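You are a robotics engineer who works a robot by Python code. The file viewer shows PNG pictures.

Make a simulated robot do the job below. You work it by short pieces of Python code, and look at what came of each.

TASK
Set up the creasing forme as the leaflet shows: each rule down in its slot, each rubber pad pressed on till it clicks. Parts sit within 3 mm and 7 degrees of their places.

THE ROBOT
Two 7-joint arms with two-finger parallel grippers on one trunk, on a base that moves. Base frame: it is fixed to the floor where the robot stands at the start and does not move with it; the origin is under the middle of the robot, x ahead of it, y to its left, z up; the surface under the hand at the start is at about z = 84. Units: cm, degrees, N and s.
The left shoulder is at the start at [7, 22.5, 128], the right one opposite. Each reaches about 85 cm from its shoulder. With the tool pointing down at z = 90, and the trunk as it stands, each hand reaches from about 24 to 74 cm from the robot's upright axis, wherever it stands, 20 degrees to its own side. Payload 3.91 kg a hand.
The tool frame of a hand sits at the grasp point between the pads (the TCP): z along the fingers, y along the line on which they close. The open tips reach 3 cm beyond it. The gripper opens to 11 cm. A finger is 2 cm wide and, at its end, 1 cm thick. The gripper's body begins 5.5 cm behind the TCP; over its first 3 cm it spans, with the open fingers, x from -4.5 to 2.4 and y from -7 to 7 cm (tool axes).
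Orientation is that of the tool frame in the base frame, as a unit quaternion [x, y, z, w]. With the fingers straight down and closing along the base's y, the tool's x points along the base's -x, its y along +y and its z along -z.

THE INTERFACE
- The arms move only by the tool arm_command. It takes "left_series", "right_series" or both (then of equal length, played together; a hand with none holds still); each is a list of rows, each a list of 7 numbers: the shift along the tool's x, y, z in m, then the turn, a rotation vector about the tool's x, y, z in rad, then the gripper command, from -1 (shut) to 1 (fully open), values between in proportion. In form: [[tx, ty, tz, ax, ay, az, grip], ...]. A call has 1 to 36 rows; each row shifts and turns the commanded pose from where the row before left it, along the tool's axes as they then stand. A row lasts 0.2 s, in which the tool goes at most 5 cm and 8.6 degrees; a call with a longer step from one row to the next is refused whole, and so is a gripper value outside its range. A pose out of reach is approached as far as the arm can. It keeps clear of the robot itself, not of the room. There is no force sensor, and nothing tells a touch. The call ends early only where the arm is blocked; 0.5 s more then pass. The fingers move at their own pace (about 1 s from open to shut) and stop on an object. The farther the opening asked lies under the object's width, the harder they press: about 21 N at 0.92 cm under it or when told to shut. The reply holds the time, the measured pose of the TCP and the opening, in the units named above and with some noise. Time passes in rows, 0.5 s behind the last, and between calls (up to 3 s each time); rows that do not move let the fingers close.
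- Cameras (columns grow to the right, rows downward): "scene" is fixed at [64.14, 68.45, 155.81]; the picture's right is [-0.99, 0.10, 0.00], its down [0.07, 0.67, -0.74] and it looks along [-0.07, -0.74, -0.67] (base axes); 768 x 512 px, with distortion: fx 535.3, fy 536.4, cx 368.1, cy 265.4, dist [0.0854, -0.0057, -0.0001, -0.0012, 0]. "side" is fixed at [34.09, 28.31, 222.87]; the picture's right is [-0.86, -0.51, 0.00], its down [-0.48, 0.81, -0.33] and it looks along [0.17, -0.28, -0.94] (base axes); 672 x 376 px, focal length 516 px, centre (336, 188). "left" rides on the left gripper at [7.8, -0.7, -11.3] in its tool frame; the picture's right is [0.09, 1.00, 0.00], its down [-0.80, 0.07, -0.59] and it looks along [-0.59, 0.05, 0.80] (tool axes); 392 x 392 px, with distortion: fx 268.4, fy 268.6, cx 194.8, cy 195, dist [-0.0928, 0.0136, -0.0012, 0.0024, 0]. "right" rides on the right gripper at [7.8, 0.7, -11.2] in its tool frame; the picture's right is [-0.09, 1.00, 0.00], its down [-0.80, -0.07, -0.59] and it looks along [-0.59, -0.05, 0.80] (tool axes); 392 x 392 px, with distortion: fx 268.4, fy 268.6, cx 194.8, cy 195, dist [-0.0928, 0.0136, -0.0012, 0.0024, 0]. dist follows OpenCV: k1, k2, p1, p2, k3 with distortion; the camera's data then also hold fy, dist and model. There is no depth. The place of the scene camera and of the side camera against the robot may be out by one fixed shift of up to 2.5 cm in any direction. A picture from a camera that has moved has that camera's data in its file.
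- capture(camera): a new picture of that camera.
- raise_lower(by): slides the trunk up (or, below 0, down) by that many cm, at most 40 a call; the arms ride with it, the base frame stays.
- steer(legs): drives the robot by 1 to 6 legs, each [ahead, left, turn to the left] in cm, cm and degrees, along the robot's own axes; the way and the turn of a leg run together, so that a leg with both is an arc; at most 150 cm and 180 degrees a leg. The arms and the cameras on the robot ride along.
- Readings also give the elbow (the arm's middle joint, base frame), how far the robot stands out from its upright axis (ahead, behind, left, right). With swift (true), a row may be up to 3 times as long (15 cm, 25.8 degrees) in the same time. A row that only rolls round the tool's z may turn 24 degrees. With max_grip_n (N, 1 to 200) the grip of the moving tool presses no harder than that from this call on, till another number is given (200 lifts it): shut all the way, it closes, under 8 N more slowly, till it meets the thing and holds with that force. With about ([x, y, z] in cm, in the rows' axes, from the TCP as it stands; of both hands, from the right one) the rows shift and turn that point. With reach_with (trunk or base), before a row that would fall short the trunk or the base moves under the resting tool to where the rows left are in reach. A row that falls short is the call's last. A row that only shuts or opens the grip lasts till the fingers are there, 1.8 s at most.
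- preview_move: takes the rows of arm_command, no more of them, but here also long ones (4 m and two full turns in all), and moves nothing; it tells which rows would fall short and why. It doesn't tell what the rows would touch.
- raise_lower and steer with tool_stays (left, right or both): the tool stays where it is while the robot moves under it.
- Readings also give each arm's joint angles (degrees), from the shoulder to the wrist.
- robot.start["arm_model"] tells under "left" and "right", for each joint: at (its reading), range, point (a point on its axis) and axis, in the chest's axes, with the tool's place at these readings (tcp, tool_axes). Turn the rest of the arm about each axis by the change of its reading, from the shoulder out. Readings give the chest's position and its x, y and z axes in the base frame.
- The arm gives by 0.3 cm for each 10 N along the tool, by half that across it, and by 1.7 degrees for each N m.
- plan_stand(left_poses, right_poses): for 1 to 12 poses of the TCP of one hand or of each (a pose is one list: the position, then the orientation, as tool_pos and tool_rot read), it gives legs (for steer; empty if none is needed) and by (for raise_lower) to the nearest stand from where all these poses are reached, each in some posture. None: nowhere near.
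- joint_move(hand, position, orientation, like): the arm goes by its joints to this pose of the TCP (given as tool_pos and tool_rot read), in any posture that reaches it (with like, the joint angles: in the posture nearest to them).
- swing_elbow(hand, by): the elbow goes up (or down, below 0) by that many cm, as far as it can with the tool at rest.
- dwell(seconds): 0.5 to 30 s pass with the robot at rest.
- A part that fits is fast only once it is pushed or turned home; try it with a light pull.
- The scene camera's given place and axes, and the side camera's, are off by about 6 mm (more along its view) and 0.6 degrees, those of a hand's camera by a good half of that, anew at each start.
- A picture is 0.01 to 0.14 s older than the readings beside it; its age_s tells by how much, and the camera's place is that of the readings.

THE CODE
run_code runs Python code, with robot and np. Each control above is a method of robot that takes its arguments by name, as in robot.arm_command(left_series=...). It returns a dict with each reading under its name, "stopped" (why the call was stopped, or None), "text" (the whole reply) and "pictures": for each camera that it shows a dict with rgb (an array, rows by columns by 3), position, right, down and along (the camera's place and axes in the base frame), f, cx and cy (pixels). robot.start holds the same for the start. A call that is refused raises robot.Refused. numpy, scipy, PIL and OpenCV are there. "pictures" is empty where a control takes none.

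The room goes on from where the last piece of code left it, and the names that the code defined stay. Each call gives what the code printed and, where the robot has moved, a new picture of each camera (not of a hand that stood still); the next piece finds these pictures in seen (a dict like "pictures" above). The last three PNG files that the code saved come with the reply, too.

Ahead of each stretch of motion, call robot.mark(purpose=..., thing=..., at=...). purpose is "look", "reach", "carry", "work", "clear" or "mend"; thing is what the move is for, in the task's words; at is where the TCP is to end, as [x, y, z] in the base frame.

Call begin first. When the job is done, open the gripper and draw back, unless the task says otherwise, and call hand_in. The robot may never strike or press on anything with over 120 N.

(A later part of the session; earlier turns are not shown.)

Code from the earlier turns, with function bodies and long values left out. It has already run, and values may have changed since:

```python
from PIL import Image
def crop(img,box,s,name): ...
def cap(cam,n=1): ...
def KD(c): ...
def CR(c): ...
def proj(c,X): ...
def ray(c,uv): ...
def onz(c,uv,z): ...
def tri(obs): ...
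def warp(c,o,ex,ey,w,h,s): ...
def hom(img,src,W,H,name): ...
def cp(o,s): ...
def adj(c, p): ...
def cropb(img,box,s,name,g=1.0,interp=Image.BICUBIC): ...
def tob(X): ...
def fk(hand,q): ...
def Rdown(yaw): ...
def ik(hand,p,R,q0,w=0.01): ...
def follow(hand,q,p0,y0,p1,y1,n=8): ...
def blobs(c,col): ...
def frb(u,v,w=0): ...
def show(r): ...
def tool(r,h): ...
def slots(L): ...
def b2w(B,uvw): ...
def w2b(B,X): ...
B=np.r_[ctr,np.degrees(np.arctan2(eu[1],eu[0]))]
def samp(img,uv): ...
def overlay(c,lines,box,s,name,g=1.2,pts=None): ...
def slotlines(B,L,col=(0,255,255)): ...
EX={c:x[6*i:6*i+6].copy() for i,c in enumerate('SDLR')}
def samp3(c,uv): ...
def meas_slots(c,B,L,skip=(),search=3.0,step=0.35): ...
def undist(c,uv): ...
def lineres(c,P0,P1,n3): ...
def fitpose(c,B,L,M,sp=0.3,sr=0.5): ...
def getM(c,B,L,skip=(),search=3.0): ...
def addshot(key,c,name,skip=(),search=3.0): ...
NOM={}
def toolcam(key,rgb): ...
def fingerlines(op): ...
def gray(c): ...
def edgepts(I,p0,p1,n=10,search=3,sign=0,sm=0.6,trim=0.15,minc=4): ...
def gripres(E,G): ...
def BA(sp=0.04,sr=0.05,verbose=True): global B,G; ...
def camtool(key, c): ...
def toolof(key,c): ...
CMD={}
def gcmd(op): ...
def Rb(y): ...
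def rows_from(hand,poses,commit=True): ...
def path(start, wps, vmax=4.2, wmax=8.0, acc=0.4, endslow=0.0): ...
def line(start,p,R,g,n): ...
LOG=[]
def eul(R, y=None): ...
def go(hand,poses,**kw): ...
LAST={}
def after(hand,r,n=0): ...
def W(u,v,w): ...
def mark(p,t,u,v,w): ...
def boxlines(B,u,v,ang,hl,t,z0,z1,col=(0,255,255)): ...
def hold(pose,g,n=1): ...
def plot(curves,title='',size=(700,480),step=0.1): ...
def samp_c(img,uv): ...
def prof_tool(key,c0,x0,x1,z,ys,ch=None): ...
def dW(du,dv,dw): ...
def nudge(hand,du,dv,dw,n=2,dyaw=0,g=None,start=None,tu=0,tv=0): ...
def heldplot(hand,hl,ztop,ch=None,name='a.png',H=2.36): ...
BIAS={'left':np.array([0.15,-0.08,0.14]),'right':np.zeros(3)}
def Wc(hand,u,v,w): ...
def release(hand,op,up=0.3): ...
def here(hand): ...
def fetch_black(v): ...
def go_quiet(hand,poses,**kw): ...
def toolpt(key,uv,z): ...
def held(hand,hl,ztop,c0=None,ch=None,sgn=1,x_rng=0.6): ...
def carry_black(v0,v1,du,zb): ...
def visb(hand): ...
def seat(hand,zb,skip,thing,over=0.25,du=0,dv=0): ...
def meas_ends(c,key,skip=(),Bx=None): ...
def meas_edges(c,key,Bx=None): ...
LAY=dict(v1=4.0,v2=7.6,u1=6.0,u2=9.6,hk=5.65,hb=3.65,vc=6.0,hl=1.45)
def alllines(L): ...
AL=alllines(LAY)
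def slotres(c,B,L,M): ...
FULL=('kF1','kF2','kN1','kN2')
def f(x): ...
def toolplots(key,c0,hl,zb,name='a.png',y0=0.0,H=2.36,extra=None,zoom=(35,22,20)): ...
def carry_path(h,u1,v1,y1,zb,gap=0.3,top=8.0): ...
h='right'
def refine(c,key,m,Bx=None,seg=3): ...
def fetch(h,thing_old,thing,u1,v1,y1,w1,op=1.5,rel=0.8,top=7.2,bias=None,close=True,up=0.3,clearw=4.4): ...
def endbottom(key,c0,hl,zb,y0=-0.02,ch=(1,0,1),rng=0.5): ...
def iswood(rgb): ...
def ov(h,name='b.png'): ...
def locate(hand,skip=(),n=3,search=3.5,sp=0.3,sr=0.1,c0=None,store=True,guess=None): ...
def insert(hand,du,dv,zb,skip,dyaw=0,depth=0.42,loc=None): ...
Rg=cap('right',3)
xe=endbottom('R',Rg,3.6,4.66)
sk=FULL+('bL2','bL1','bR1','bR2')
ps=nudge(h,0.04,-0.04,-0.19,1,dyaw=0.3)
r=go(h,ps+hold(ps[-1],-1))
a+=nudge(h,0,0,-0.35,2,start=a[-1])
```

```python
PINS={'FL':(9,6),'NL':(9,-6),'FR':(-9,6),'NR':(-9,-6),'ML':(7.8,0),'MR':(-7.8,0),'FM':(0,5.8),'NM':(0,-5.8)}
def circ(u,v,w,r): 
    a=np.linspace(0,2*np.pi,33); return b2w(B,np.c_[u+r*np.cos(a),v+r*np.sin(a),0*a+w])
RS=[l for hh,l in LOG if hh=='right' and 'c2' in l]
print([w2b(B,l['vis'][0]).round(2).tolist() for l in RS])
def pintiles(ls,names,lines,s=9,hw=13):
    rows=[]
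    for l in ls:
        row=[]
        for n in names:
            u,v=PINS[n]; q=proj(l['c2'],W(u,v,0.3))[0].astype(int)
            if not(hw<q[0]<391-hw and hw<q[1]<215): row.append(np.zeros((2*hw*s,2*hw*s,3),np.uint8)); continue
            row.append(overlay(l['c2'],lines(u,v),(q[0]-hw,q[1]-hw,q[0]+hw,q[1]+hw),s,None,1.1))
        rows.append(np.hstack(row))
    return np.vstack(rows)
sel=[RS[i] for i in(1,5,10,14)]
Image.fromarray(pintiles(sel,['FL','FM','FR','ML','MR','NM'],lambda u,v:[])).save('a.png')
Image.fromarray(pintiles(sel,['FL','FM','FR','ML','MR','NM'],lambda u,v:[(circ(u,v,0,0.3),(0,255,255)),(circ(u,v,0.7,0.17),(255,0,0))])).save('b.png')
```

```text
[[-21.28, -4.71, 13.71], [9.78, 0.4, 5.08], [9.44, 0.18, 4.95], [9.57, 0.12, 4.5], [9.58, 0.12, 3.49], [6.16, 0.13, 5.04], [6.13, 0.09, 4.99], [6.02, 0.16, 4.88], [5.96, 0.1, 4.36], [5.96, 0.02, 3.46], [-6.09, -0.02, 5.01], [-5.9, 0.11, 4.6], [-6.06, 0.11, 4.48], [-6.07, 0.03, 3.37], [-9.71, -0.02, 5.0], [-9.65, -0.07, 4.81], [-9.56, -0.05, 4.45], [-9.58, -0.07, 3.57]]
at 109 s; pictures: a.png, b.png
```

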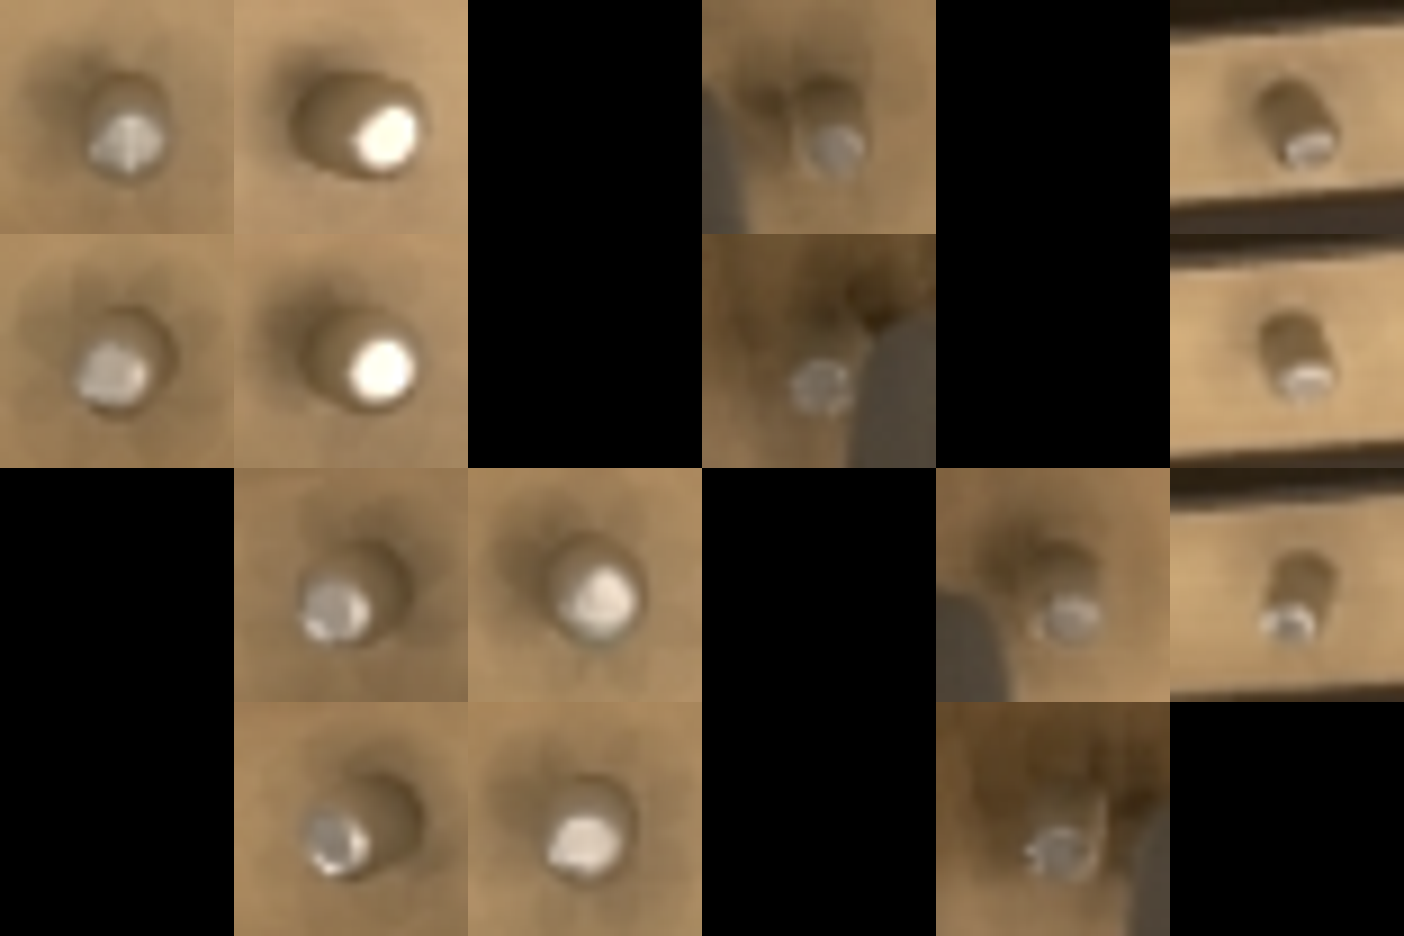

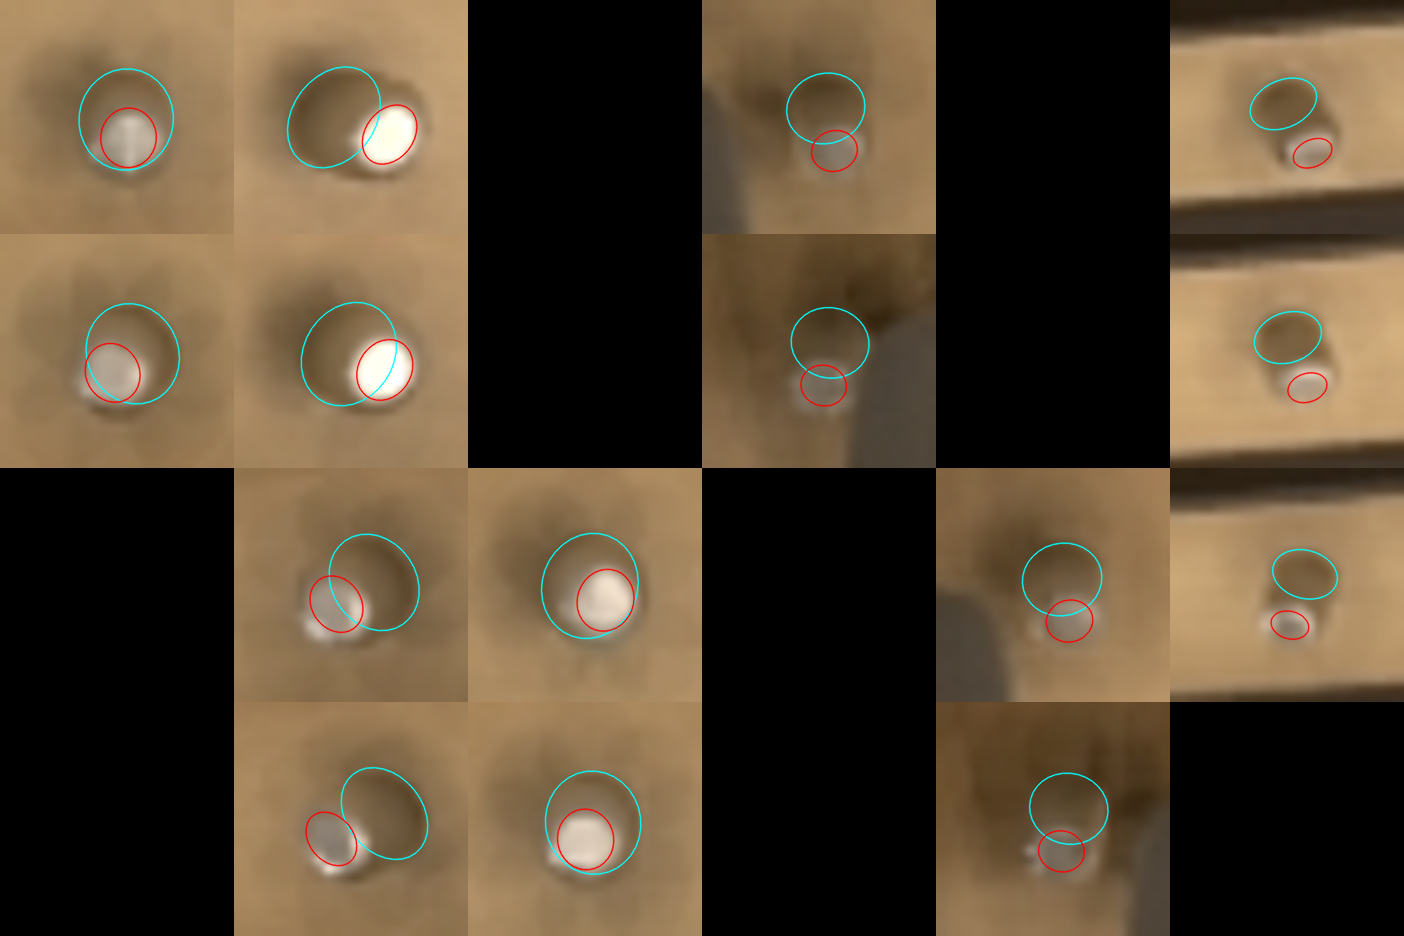

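```python
def meas_pins(c,key,skip=(),hp=0.66):
    F=c['f32'] if 'f32' in c else c['rgb'].astype(np.float32); rat=(F[...,2]+2)/(F[...,0]+2); out={}
    tc=adj(NOM[key],EX[key]) if key in 'LR' else None
    for n,(u,v) in PINS.items():
        if n in skip: continue
        X=W(u,v,hp); Y=(X-c['position'])@CR(c).T
        if Y[2]<3 or np.abs(Y[:2]).max()>0.8*Y[2]: continue
        o=np.zeros(2); g=np.linspace(-.5,.5,41); gu,gv=np.meshgrid(g,g); rr=np.hypot(gu,gv); ok=True
        for it in range(4):
            uv=proj(c,b2w(B,np.c_[u+o[0]+gu.ravel(),v+o[1]+gv.ravel(),np.full(gu.size,hp)]))
            if uv.min()<1 or uv.max()>390: ok=False;break
            a=samp(rat,uv).reshape(gu.shape); ring=a[(rr>0.4)&(rr<0.5)]; bg=np.median(ring); pk=np.percentile(a[rr<0.35],88)
            if pk-bg<0.12: ok=False;break
            w=np.clip((a-bg)/(pk-bg)-0.3,0,0.4)*(rr<0.42); o=o+[(w*gu).sum()/w.sum(),(w*gv).sum()/w.sum()]
        if ok and np.percentile(ring,97)<bg+0.35*(pk-bg) and np.hypot(*o)<0.4: out[n]=np.r_[proj(c,W(u+o[0],v+o[1],hp))[0],o]
    return out
for hh in('right','left'):
    A=[];b=[]
    for h_,l in LOG:
        if h_==hh and 'c2' in l and l['M'] and w2b(B,l['vis'][0])[2]<6 and any(k[-1] in '+-' for k in l['M']):
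            m=meas_pins(l['c2'],hh[0].upper()); cb=w2b(B,l['c2']['position'])
            print(hh,cb.round(1),{k:v[2:].round(2).tolist() for k,v in m.items()})
            for k,v in m.items(): d=(np.array(PINS[k])-cb[:2])/(cb[2]-0.66); A+=list(d); b+=list(v[2:])
    A=np.array(A);b=np.array(b); dh=A@b/(A@A); print('dh',dh,'rms',np.std(b-A*dh))
```

```text
right [ 9.2  8.5 16.9] {'FL': [0.0, -0.02], 'ML': [-0.01, -0.02], 'FM': [-0.02, -0.02]}
right [ 8.8  8.3 16.7] {'FL': [0.01, -0.02], 'FM': [-0.0, -0.02], 'NM': [0.01, 0.01]}
right [ 9.   8.2 16.3] {'FL': [0.01, 0.0], 'ML': [0.0, -0.0], 'FM': [-0.02, -0.02], 'NM': [0.01, -0.05]}
right [ 8.9  8.2 15.3] {'FL': [0.01, -0.01], 'ML': [0.0, -0.01]}
right [ 5.5  8.2 16.8] {'FL': [0.02, -0.01], 'FM': [-0.0, -0.0], 'NM': [0.01, 0.03]}
right [ 5.5  8.2 16.8] {'FL': [0.02, -0.01], 'FM': [0.0, -0.0], 'NM': [0.01, 0.03]}
right [ 5.4  8.2 16.7] {'FL': [0.02, -0.01], 'FM': [0.01, -0.01], 'NM': [0.04, 0.02]}
right [ 5.3  8.2 16.1] {'FL': [0.03, -0.02], 'FM': [0.02, -0.01]}
right [ 5.3  8.1 15.2] {'FL': [0.03, -0.02], 'FM': [0.02, -0.0]}
right [-6.8  8.  16.8] {'NL': [0.02, -0.03], 'FR': [0.03, -0.02], 'NR': [0.0, 0.01], 'MR': [-0.01, -0.0], 'FM': [0.05, -0.05], 'NM': [0.02, -0.02]}
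right [-6.5  8.2 16.4] {'NL': [0.03, -0.03], 'FR': [0.01, -0.01], 'MR': [-0.02, -0.0], 'FM': [0.04, -0.04], 'NM': [0.02, -0.06]}
right [-6.7  8.2 16.3] {'NL': [-0.04, 0.02], 'FR': [0.02, -0.01], 'FM': [0.04, -0.05], 'NM': [0.02, -0.04]}
right [-6.8  8.1 15.1] {'NL': [0.0, 0.04], 'FR': [0.0, -0.01], 'FM': [0.0, -0.02]}
right [-10.4   8.1  16.8] {'FR': [0.02, -0.02], 'MR': [0.02, -0.03], 'FM': [0.01, -0.04], 'NM': [0.02, -0.01]}
right [-10.3   8.   16.6] {'FR': [0.01, -0.02], 'MR': [0.01, 0.01], 'FM': [-0.0, -0.04], 'NM': [0.02, -0.01]}
right [-10.1   8.1  16.2] {'FR': [0.02, -0.02], 'FM': [0.01, -0.04], 'NM': [0.03, -0.04]}
right [-10.2   8.   15.4] {'FR': [0.01, -0.02]}
dh 0.014405224455317592 rms 0.021465078917259923
left [ 7.9 -4.8 16.2] {'ML': [0.0, -0.0], 'FM': [0.03, -0.02], 'NM': [0.0, -0.01]}
left [ 7.8 -4.9 15.6] {'ML': [0.01, 0.01], 'FM': [0.03, -0.03], 'NM': [0.02, -0.02]}
left [ 7.8 -4.9 14.6] {'ML': [-0.0, 0.0], 'FM': [0.02, -0.07], 'NM': [0.05, -0.03]}
left [ 7.8 -8.4 16.1] {'ML': [0.01, -0.01]}
left [ 8.  -8.7 15.8] {'ML': [0.03, -0.02]}
left [ 7.9 -8.6 15.5] {'ML': [0.02, -0.01]}
left [ 7.9 -8.6 14.6] {}
dh -0.03938304057581158 rms 0.017493337221088614
at 109 s; pictures: none, as the robot has not moved
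```

```python
def slotres(c,B,L,M):
    r=[]
    for n,n3 in M.items():
        if n[0]=='p':
            Y=(b2w(B,[*PINS[n[1:]],0.66])[0]-c['position'])@CR(c).T; r.append((Y[:2]/Y[2]-n3[0,:2])*c['f']*0.45); continue
        m,d,h=AL[n]; E=b2w(B,[m-d*h,m+d*h]); r.append(lineres(c,E[0],E[1],n3)*min(1,np.sqrt(4/len(n3)))*(0.3 if n[0]=='e' else 0.6 if n[-1] in '+-' else 1))
    return np.concatenate(r) if r else np.zeros(0)
PSKIP=[]
def locate(hand,skip=(),n=3,search=3.5,sp=0.3,sr=0.1,c0=None,store=True,guess=None,pskip=()):
    key=hand[0].upper(); c0=c0 or cap(hand,n); c=adj(c0,EX[key])
    g=w2b(B,CMD[hand][0])+BIAS[hand] if guess is None else np.array(guess,float); cur=w2b(B,camtool(key,c)[0]); c=dict(c); c['position']=c['position']+dW(g[0]-cur[0],g[1]-cur[1],0)
    pins=lambda cc:{'p'+k:v[None] for k,v in meas_pins(cc,key,tuple(PSKIP)+tuple(pskip)).items()}; toM=lambda m:{k:undist(c,v[:,:2]) for k,v in m.items()}
    m=pins(c); m.update(meas_edges(c,key)); c2=adj(c,fitpose(c,B,LAY,toM(m),sp,sr)) if m else c
    m.update(meas_slots(c2,B,LAY,skip,2.5)); c2=adj(c,fitpose(c,B,LAY,toM(m),sp,sr)) if m else c
    for it in range(2):
        m=refine(c2,key,meas_slots(c2,B,LAY,skip,1.5)); m.update(pins(c2)); m.update(meas_ends(c2,key,skip)); m.update(meas_edges(c2,key)); M=toM(m)
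        e=fitpose(c,B,LAY,M,sp,sr); c2=adj(c,e)
    p,R=camtool(key,c2)
    print('  vis',w2b(B,p).round(3),eul(R).round(2),'vis-cmd',(w2b(B,p)-w2b(B,CMD[hand][0])).round(3),'res',np.std(slotres(c2,B,LAY,M)).round(3),' '.join(k+(str(len(v)).join('()') if k[-1] not in '+-' and k[0]!='p' else '') for k,v in M.items()))
    if store: LAST[hand].update(c0=c0,c2=c2,M=M,m=m,vis=(p,R),skip=skip)
    return c2
for l in RS[-6:]: print(w2b(B,l['vis'][0]).round(3),end=''); locate(h,skip=l['skip'],c0=l['c0'],store=False,guess=w2b(B,l['vis'][0])+[.15,-.15,0])
FULL=FULL+('bL2','bL1','bR1','bR2')
r=fetch(h,'brass rule','blue rule',-21.5,15.0,90,3.2,bias=(-0.02,0.05,0.1),up=0.45)
Rg=cap('right',3); toolplots('R',Rg,1.35,4.7)
```

```text
[-6.056  0.11   4.478]  vis [-6.059  0.13   4.479] [  0.12  -0.16 179.9 ] vis-cmd [3.696 0.53  1.508] res 0.14 bR2(6) lFR(2) pNL pFR pFM pNM bR2- bR2+ lFR- lFR+ eR(8)
[-6.07   0.026  3.374]  vis [-6.074  0.03   3.373] [  0.29  -0.17 179.83] vis-cmd [3.681 0.43  0.402] res 0.08 bR2(6) pNL pFR pFM bR2- bR2+ lFR- lFR+ eR(7)
[-9.711 -0.022  5.002]  vis [-9.718 -0.003  5.01 ] [ -0.15  -0.14 179.48] vis-cmd [0.037 0.397 2.039] res 0.1 lNL(1) lFR(2) pFR pMR pFM pNM lFR- lFR+ lNR+ eR(7)
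[-9.655 -0.07   4.812]  vis [-9.66  -0.05   4.843] [ -0.21  -0.24 179.95] vis-cmd [0.095 0.35  1.872] res 0.111 lNL(1) lFR(2) pFR pMR pFM pNM lFR- lFR+ lNR+ eR(6)
[-9.56  -0.049  4.449]  vis [-9.56  -0.034  4.454] [ -0.22  -0.16 179.93] vis-cmd [0.195 0.366 1.483] res 0.111 lNL(1) lFR(2) pFR pFM pNM lFR- lFR+ eR(6)
[-9.581 -0.073  3.572]  vis [-9.584 -0.067  3.573] [ -0.33  -0.03 179.9 ] vis-cmd [0.171 0.333 0.602] res 0.051 lNL(1) lFR(2) pFR lFR+ lNR+ eR(6)
  (t 110.0 open 0.83 stopped None [-9.77 -0.38  3.26] )
right t=114.4 rows=20 stopped=None open=0.11 q=[86.4, 19.8, -112.4, 48.6, -69.7, 12.8, 32.0] chest z=128.09
  cmd [-21.48  14.95   3.1 ] [ 0.  0. 90.]  read [-21.53   14.964   3.074] [-0.03 -0.16 89.84]  camrd [-21.46   15.038   3.127] [ 0.11 -0.16 89.68]
at 114 s; pictures: scene, right, side, a.png
```

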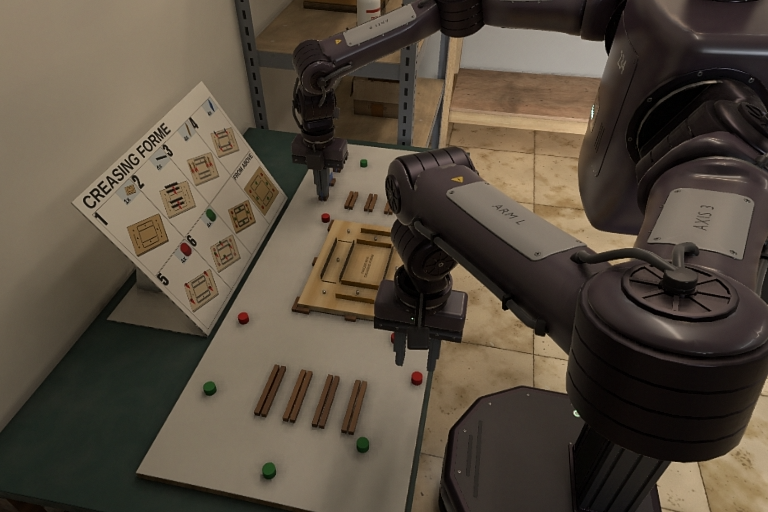

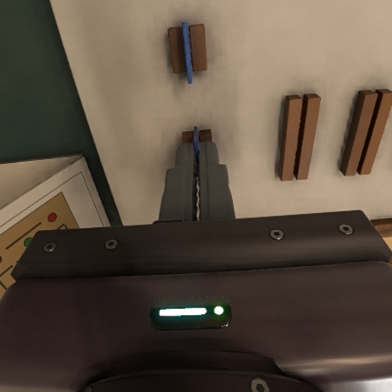

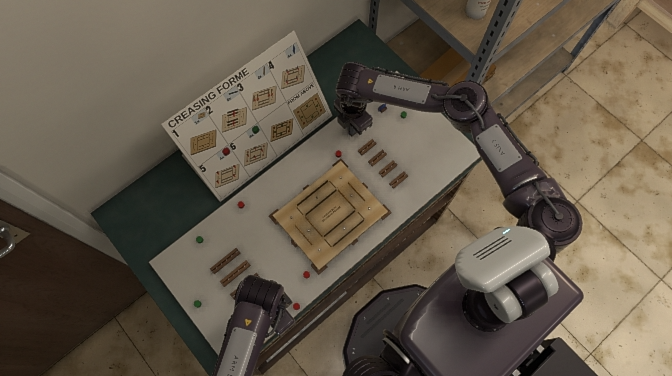

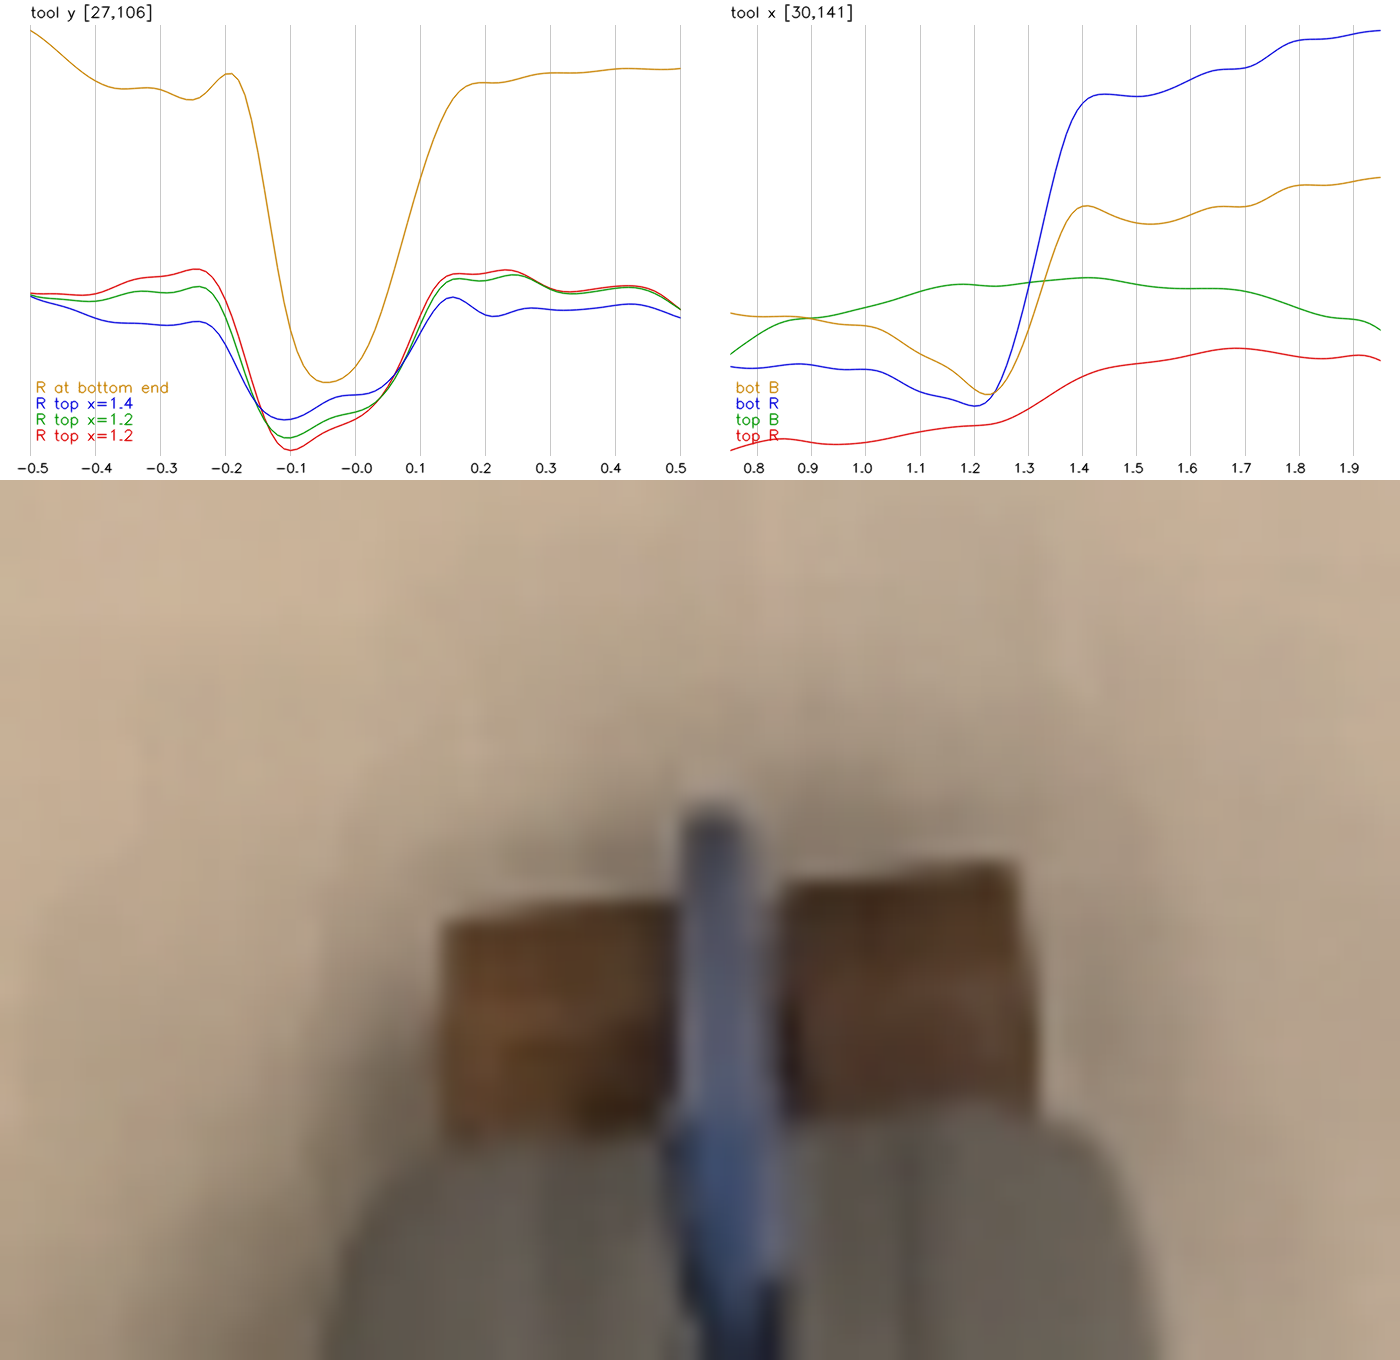

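```python
BIAS[h]=np.array([0.18,0.34,0.08])
ps=carry_path(h,5.97,6.03,180,4.7,gap=0.3); mark('carry','blue rule',5.97,6.03,3.5); r=go(h,ps)
sk=FULL+('lFL',); c2=locate(h,skip=sk)
ov(h); toolplots('R',LAST[h]['c0'],1.35,4.7,extra=visb(h)[2])
```

```text
right t=118.5 rows=20 stopped=None open=0.11 q=[94.8, -8.4, -121.2, 60.7, -63.4, 19.3, -17.4] chest z=127.69
  cmd [5.79 5.69 4.92] [   0.    0. -180.]  read [5.841 5.657 4.994] [  0.11  -0.02 179.89]  camrd [5.929 5.608 4.858] [  0.1   -0.24 179.84]
  vis [5.98  6.018 5.007] [  0.21  -0.24 179.92] vis-cmd [0.19  0.328 0.087] res 0.036 lFR(1) pFL pMR pFM lFR- eL(3)
at 119 s; pictures: scene, right, side, b.png, a.png
```

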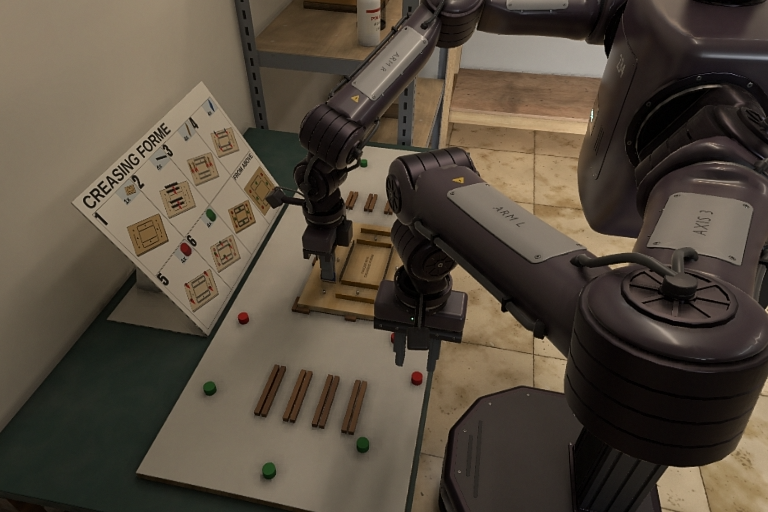

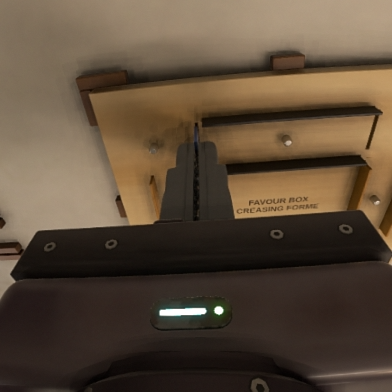

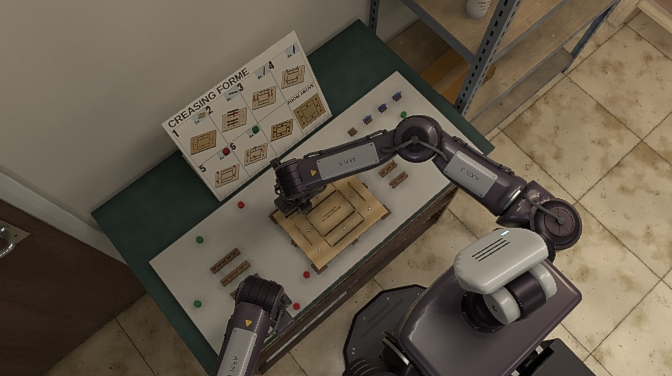

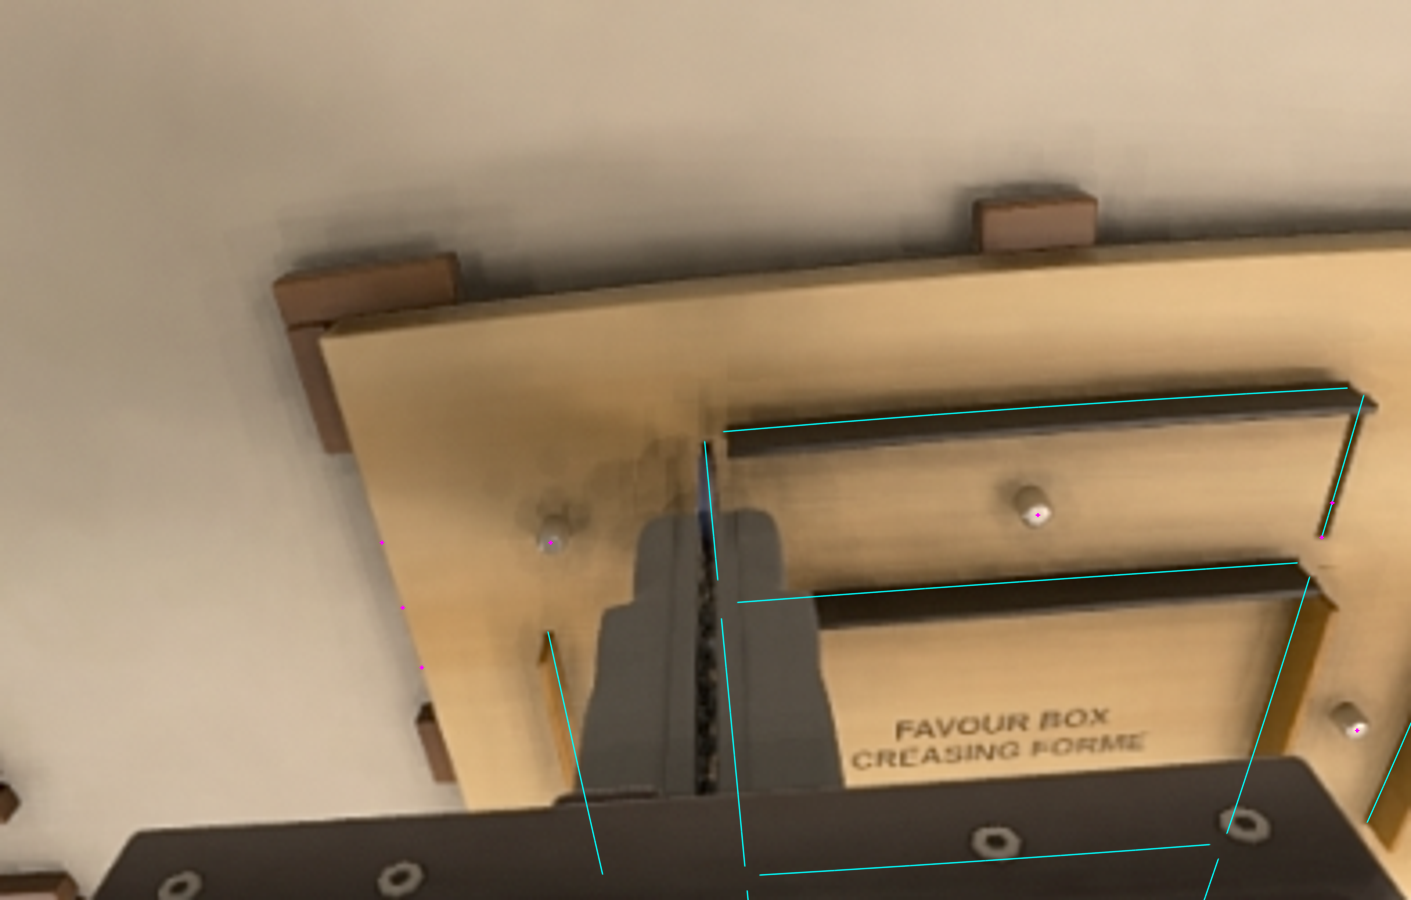

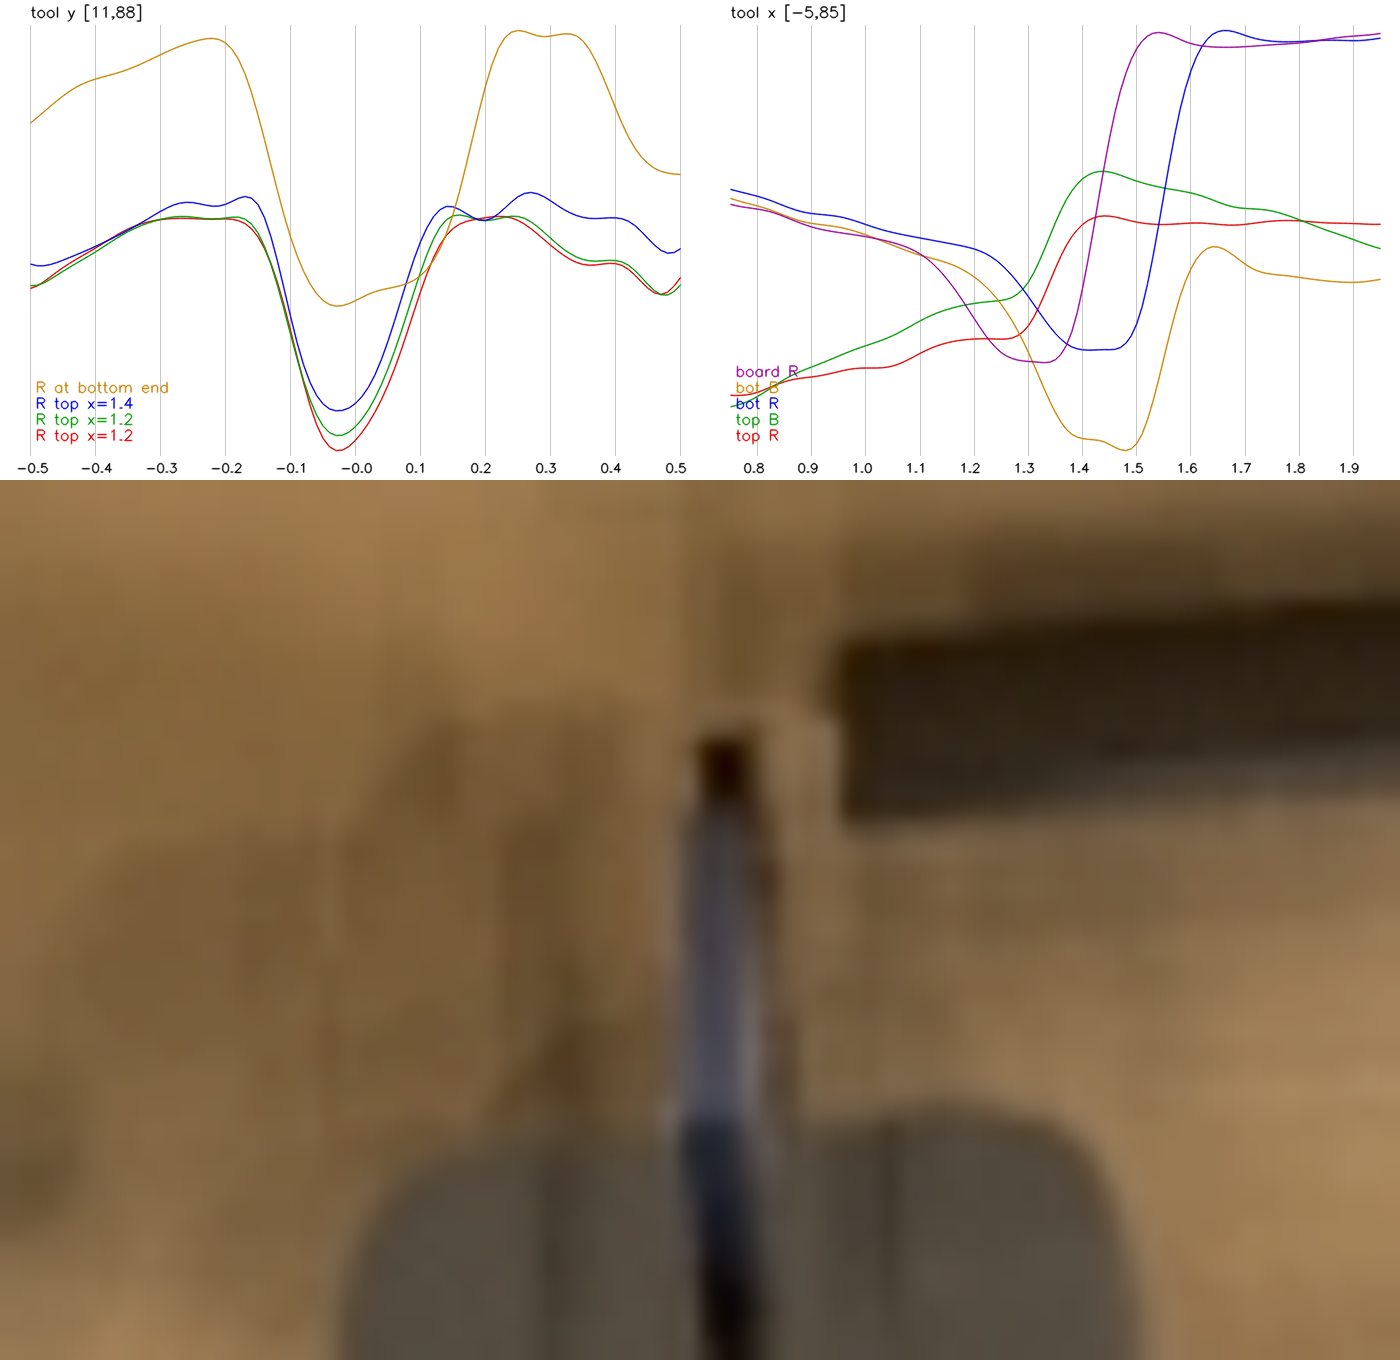

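```python
def enter(hand,du,dv,zb,skip,dyaw=0,depth=0.32):
    w=visb(hand)[2]; b0=w-w2b(B,CMD[hand][0])[2]; gap=w-zb; dz=max(gap-0.14,np.sqrt(max(0,0.115**2-du**2-dv**2)),0)
    a=nudge(hand,du,dv,-dz,1,dyaw=dyaw); a+=hold(a[-1],-1); a+=nudge(hand,0,0,-(gap-dz+depth+0.03),2,start=a[-1])
    go(hand,a); locate(hand,skip=skip,n=2); w2=visb(hand)[2]; held_back=w2-w2b(B,CMD[hand][0])[2]-b0; print('  depth',round(zb-w2,3),'held back',round(held_back,3))
    return zb-w2>depth-0.11
ok=enter(h,-0.04,0,4.7,sk)
if ok: seat(h,4.7,sk,'blue rule',over=0.28)
toolplots('R',LAST[h]['c0'],1.35,4.7,extra=visb(h)[2])
```

```text
right t=119.6 rows=4 stopped=None open=0.11 q=[94.2, -8.5, -121.6, 60.2, -62.9, 19.0, -17.6] chest z=127.69
  cmd [5.75  5.69  4.263] [   0.    0. -180.]  read [5.807 5.9   4.364] [  0.23  -0.04 179.89]  camrd [5.868 5.768 4.3  ] [  0.14  -0.18 179.86]
  vis [5.935 6.051 4.429] [  0.28  -0.19 179.97] vis-cmd [0.185 0.361 0.167] res 0.045 lFR(1) pFL pMR pFM lFR- eL(3)
  depth 0.271 held back 0.079
right t=120.6 rows=3 stopped=None open=0.11 q=[92.7, -9.2, -122.3, 58.5, -62.2, 18.9, -18.2] chest z=127.86
  cmd [5.75  5.69  3.053] [   0.    0. -180.]  read [5.744 5.869 3.454] [  0.23  -0.04 179.89]  camrd [5.859 5.816 3.36 ] [  0.18  -0.25 179.99]
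  vis [5.95  6.091 3.407] [   0.24   -0.25 -179.97] vis-cmd [0.2   0.401 0.353] res 0.042 pFL pFM lFR- eL(3)
  seated depth 1.293
at 121 s; pictures: scene, right, side, a.png
```

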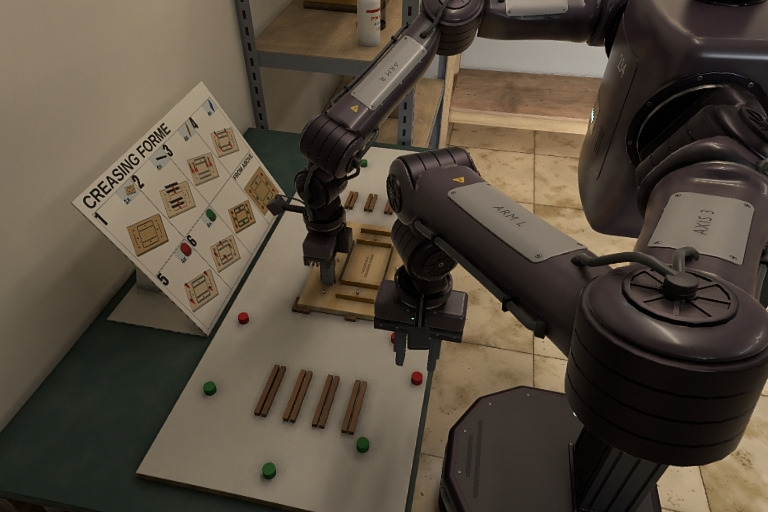

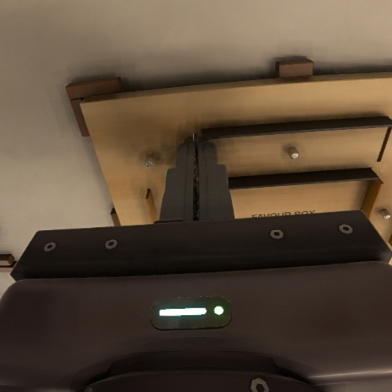

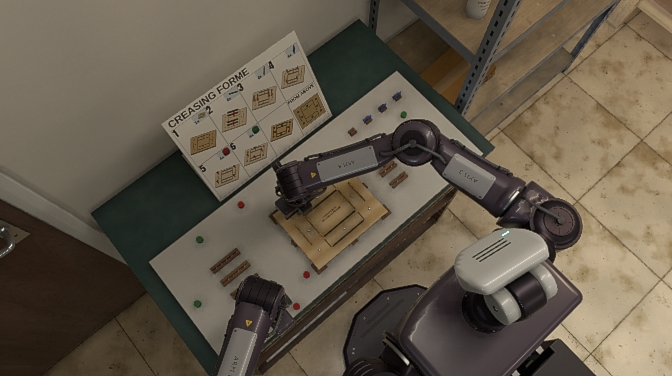

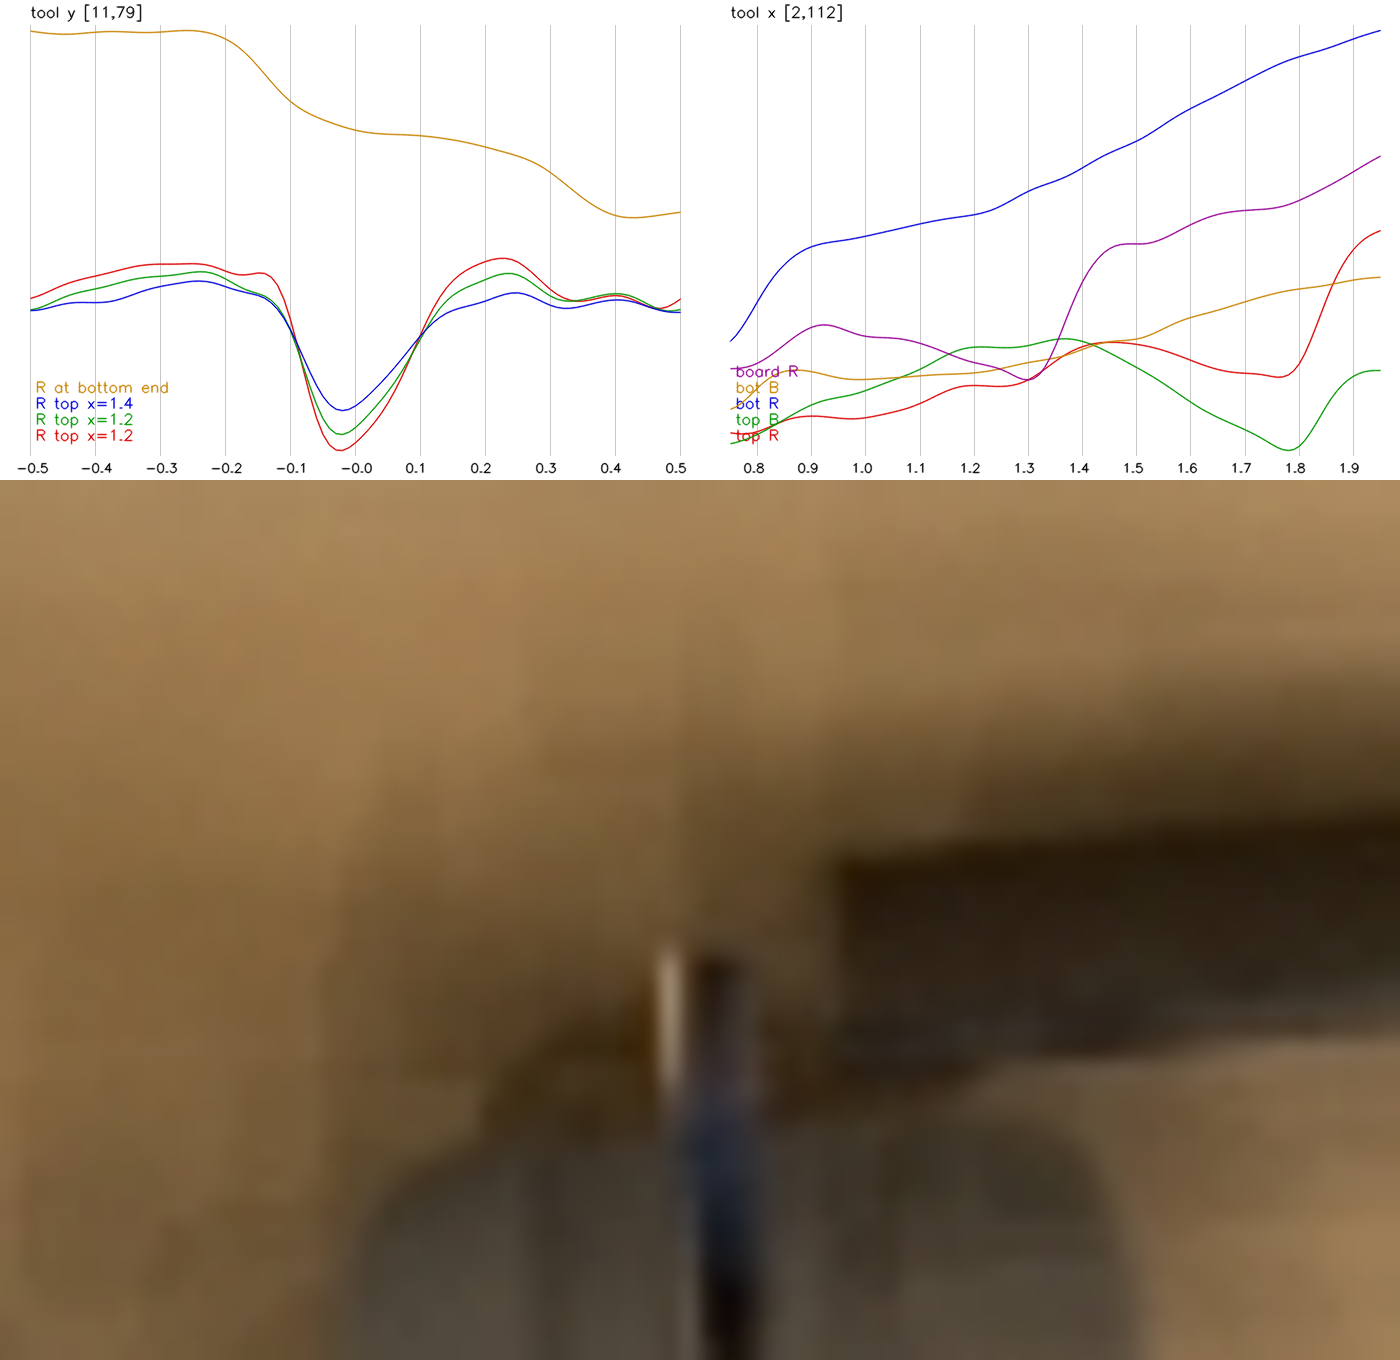

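```python
def blue_next(upick,u1,v1,bias,skipadd,pickbias=(-0.02,0.07,0.05)):
    global sk
    r=fetch(h,'blue rule','blue rule',upick,15.0,90+0.15,3.2,bias=pickbias)
    Rg=cap('right',3); xe=endbottom('R',Rg,1.35,4.66,ch=(1,0.5,0),rng=0.35); Image.fromarray(overlay(toolcam('R',Rg['rgb']),[],(150,100,240,170),8,None,1.3)).save('c.png')
    assert 0.05<r['right_opening']<0.25 and abs(xe-1.35)<0.3
    BIAS[h]=np.array(bias); ps=carry_path(h,u1-0.04,v1+1.35-xe,180,4.66,gap=0.3); mark('carry','blue rule',u1-0.04,v1+1.35-xe,3.46); r=go(h,ps)
    sk=sk+(skipadd,); locate(h,skip=sk); ov(h); toolplots('R',LAST[h]['c0'],1.35,4.66,extra=visb(h)[2])
blue_next(-27.5,6,-6,(0.18,0.31,0.08),'lNL')
```

```text
(t 121.4 open 0.83 stopped None [5.75 5.86 3.43] )
right t=126.2 rows=21 stopped=None open=0.1 q=[87.2, 25.0, -114.9, 47.6, -68.6, 15.5, 26.1] chest z=128.11
  cmd [-27.48  14.93   3.15] [ 0.    0.   90.15]  read [-27.633  14.923   3.214] [ 0.01 -0.41 90.09]  camrd [-27.604  15.002   3.151] [ 0.16 -0.34 90.06]
  bottom end x 1.287 y -0.07 0.095
right t=130.5 rows=20 stopped=None open=0.09 q=[94.5, 0.2, -113.3, 90.2, -66.7, 4.4, 0.2] chest z=127.97
  cmd [ 5.78  -6.247  4.88 ] [   0.    0. -180.]  read [ 5.65  -6.11   5.024] [ -0.02  -0.11 179.76]  camrd [ 5.922 -6.188  4.926] [ -0.12  -0.25 179.73]
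  vis [ 5.912 -5.91   5.048] [  0.01  -0.25 179.73] vis-cmd [0.132 0.337 0.168] res 0.047 lNR(2) pNL pML pNM lNR- eN(7) eL(5)
at 131 s; pictures: scene, right, side, c.png, b.png, a.png
```

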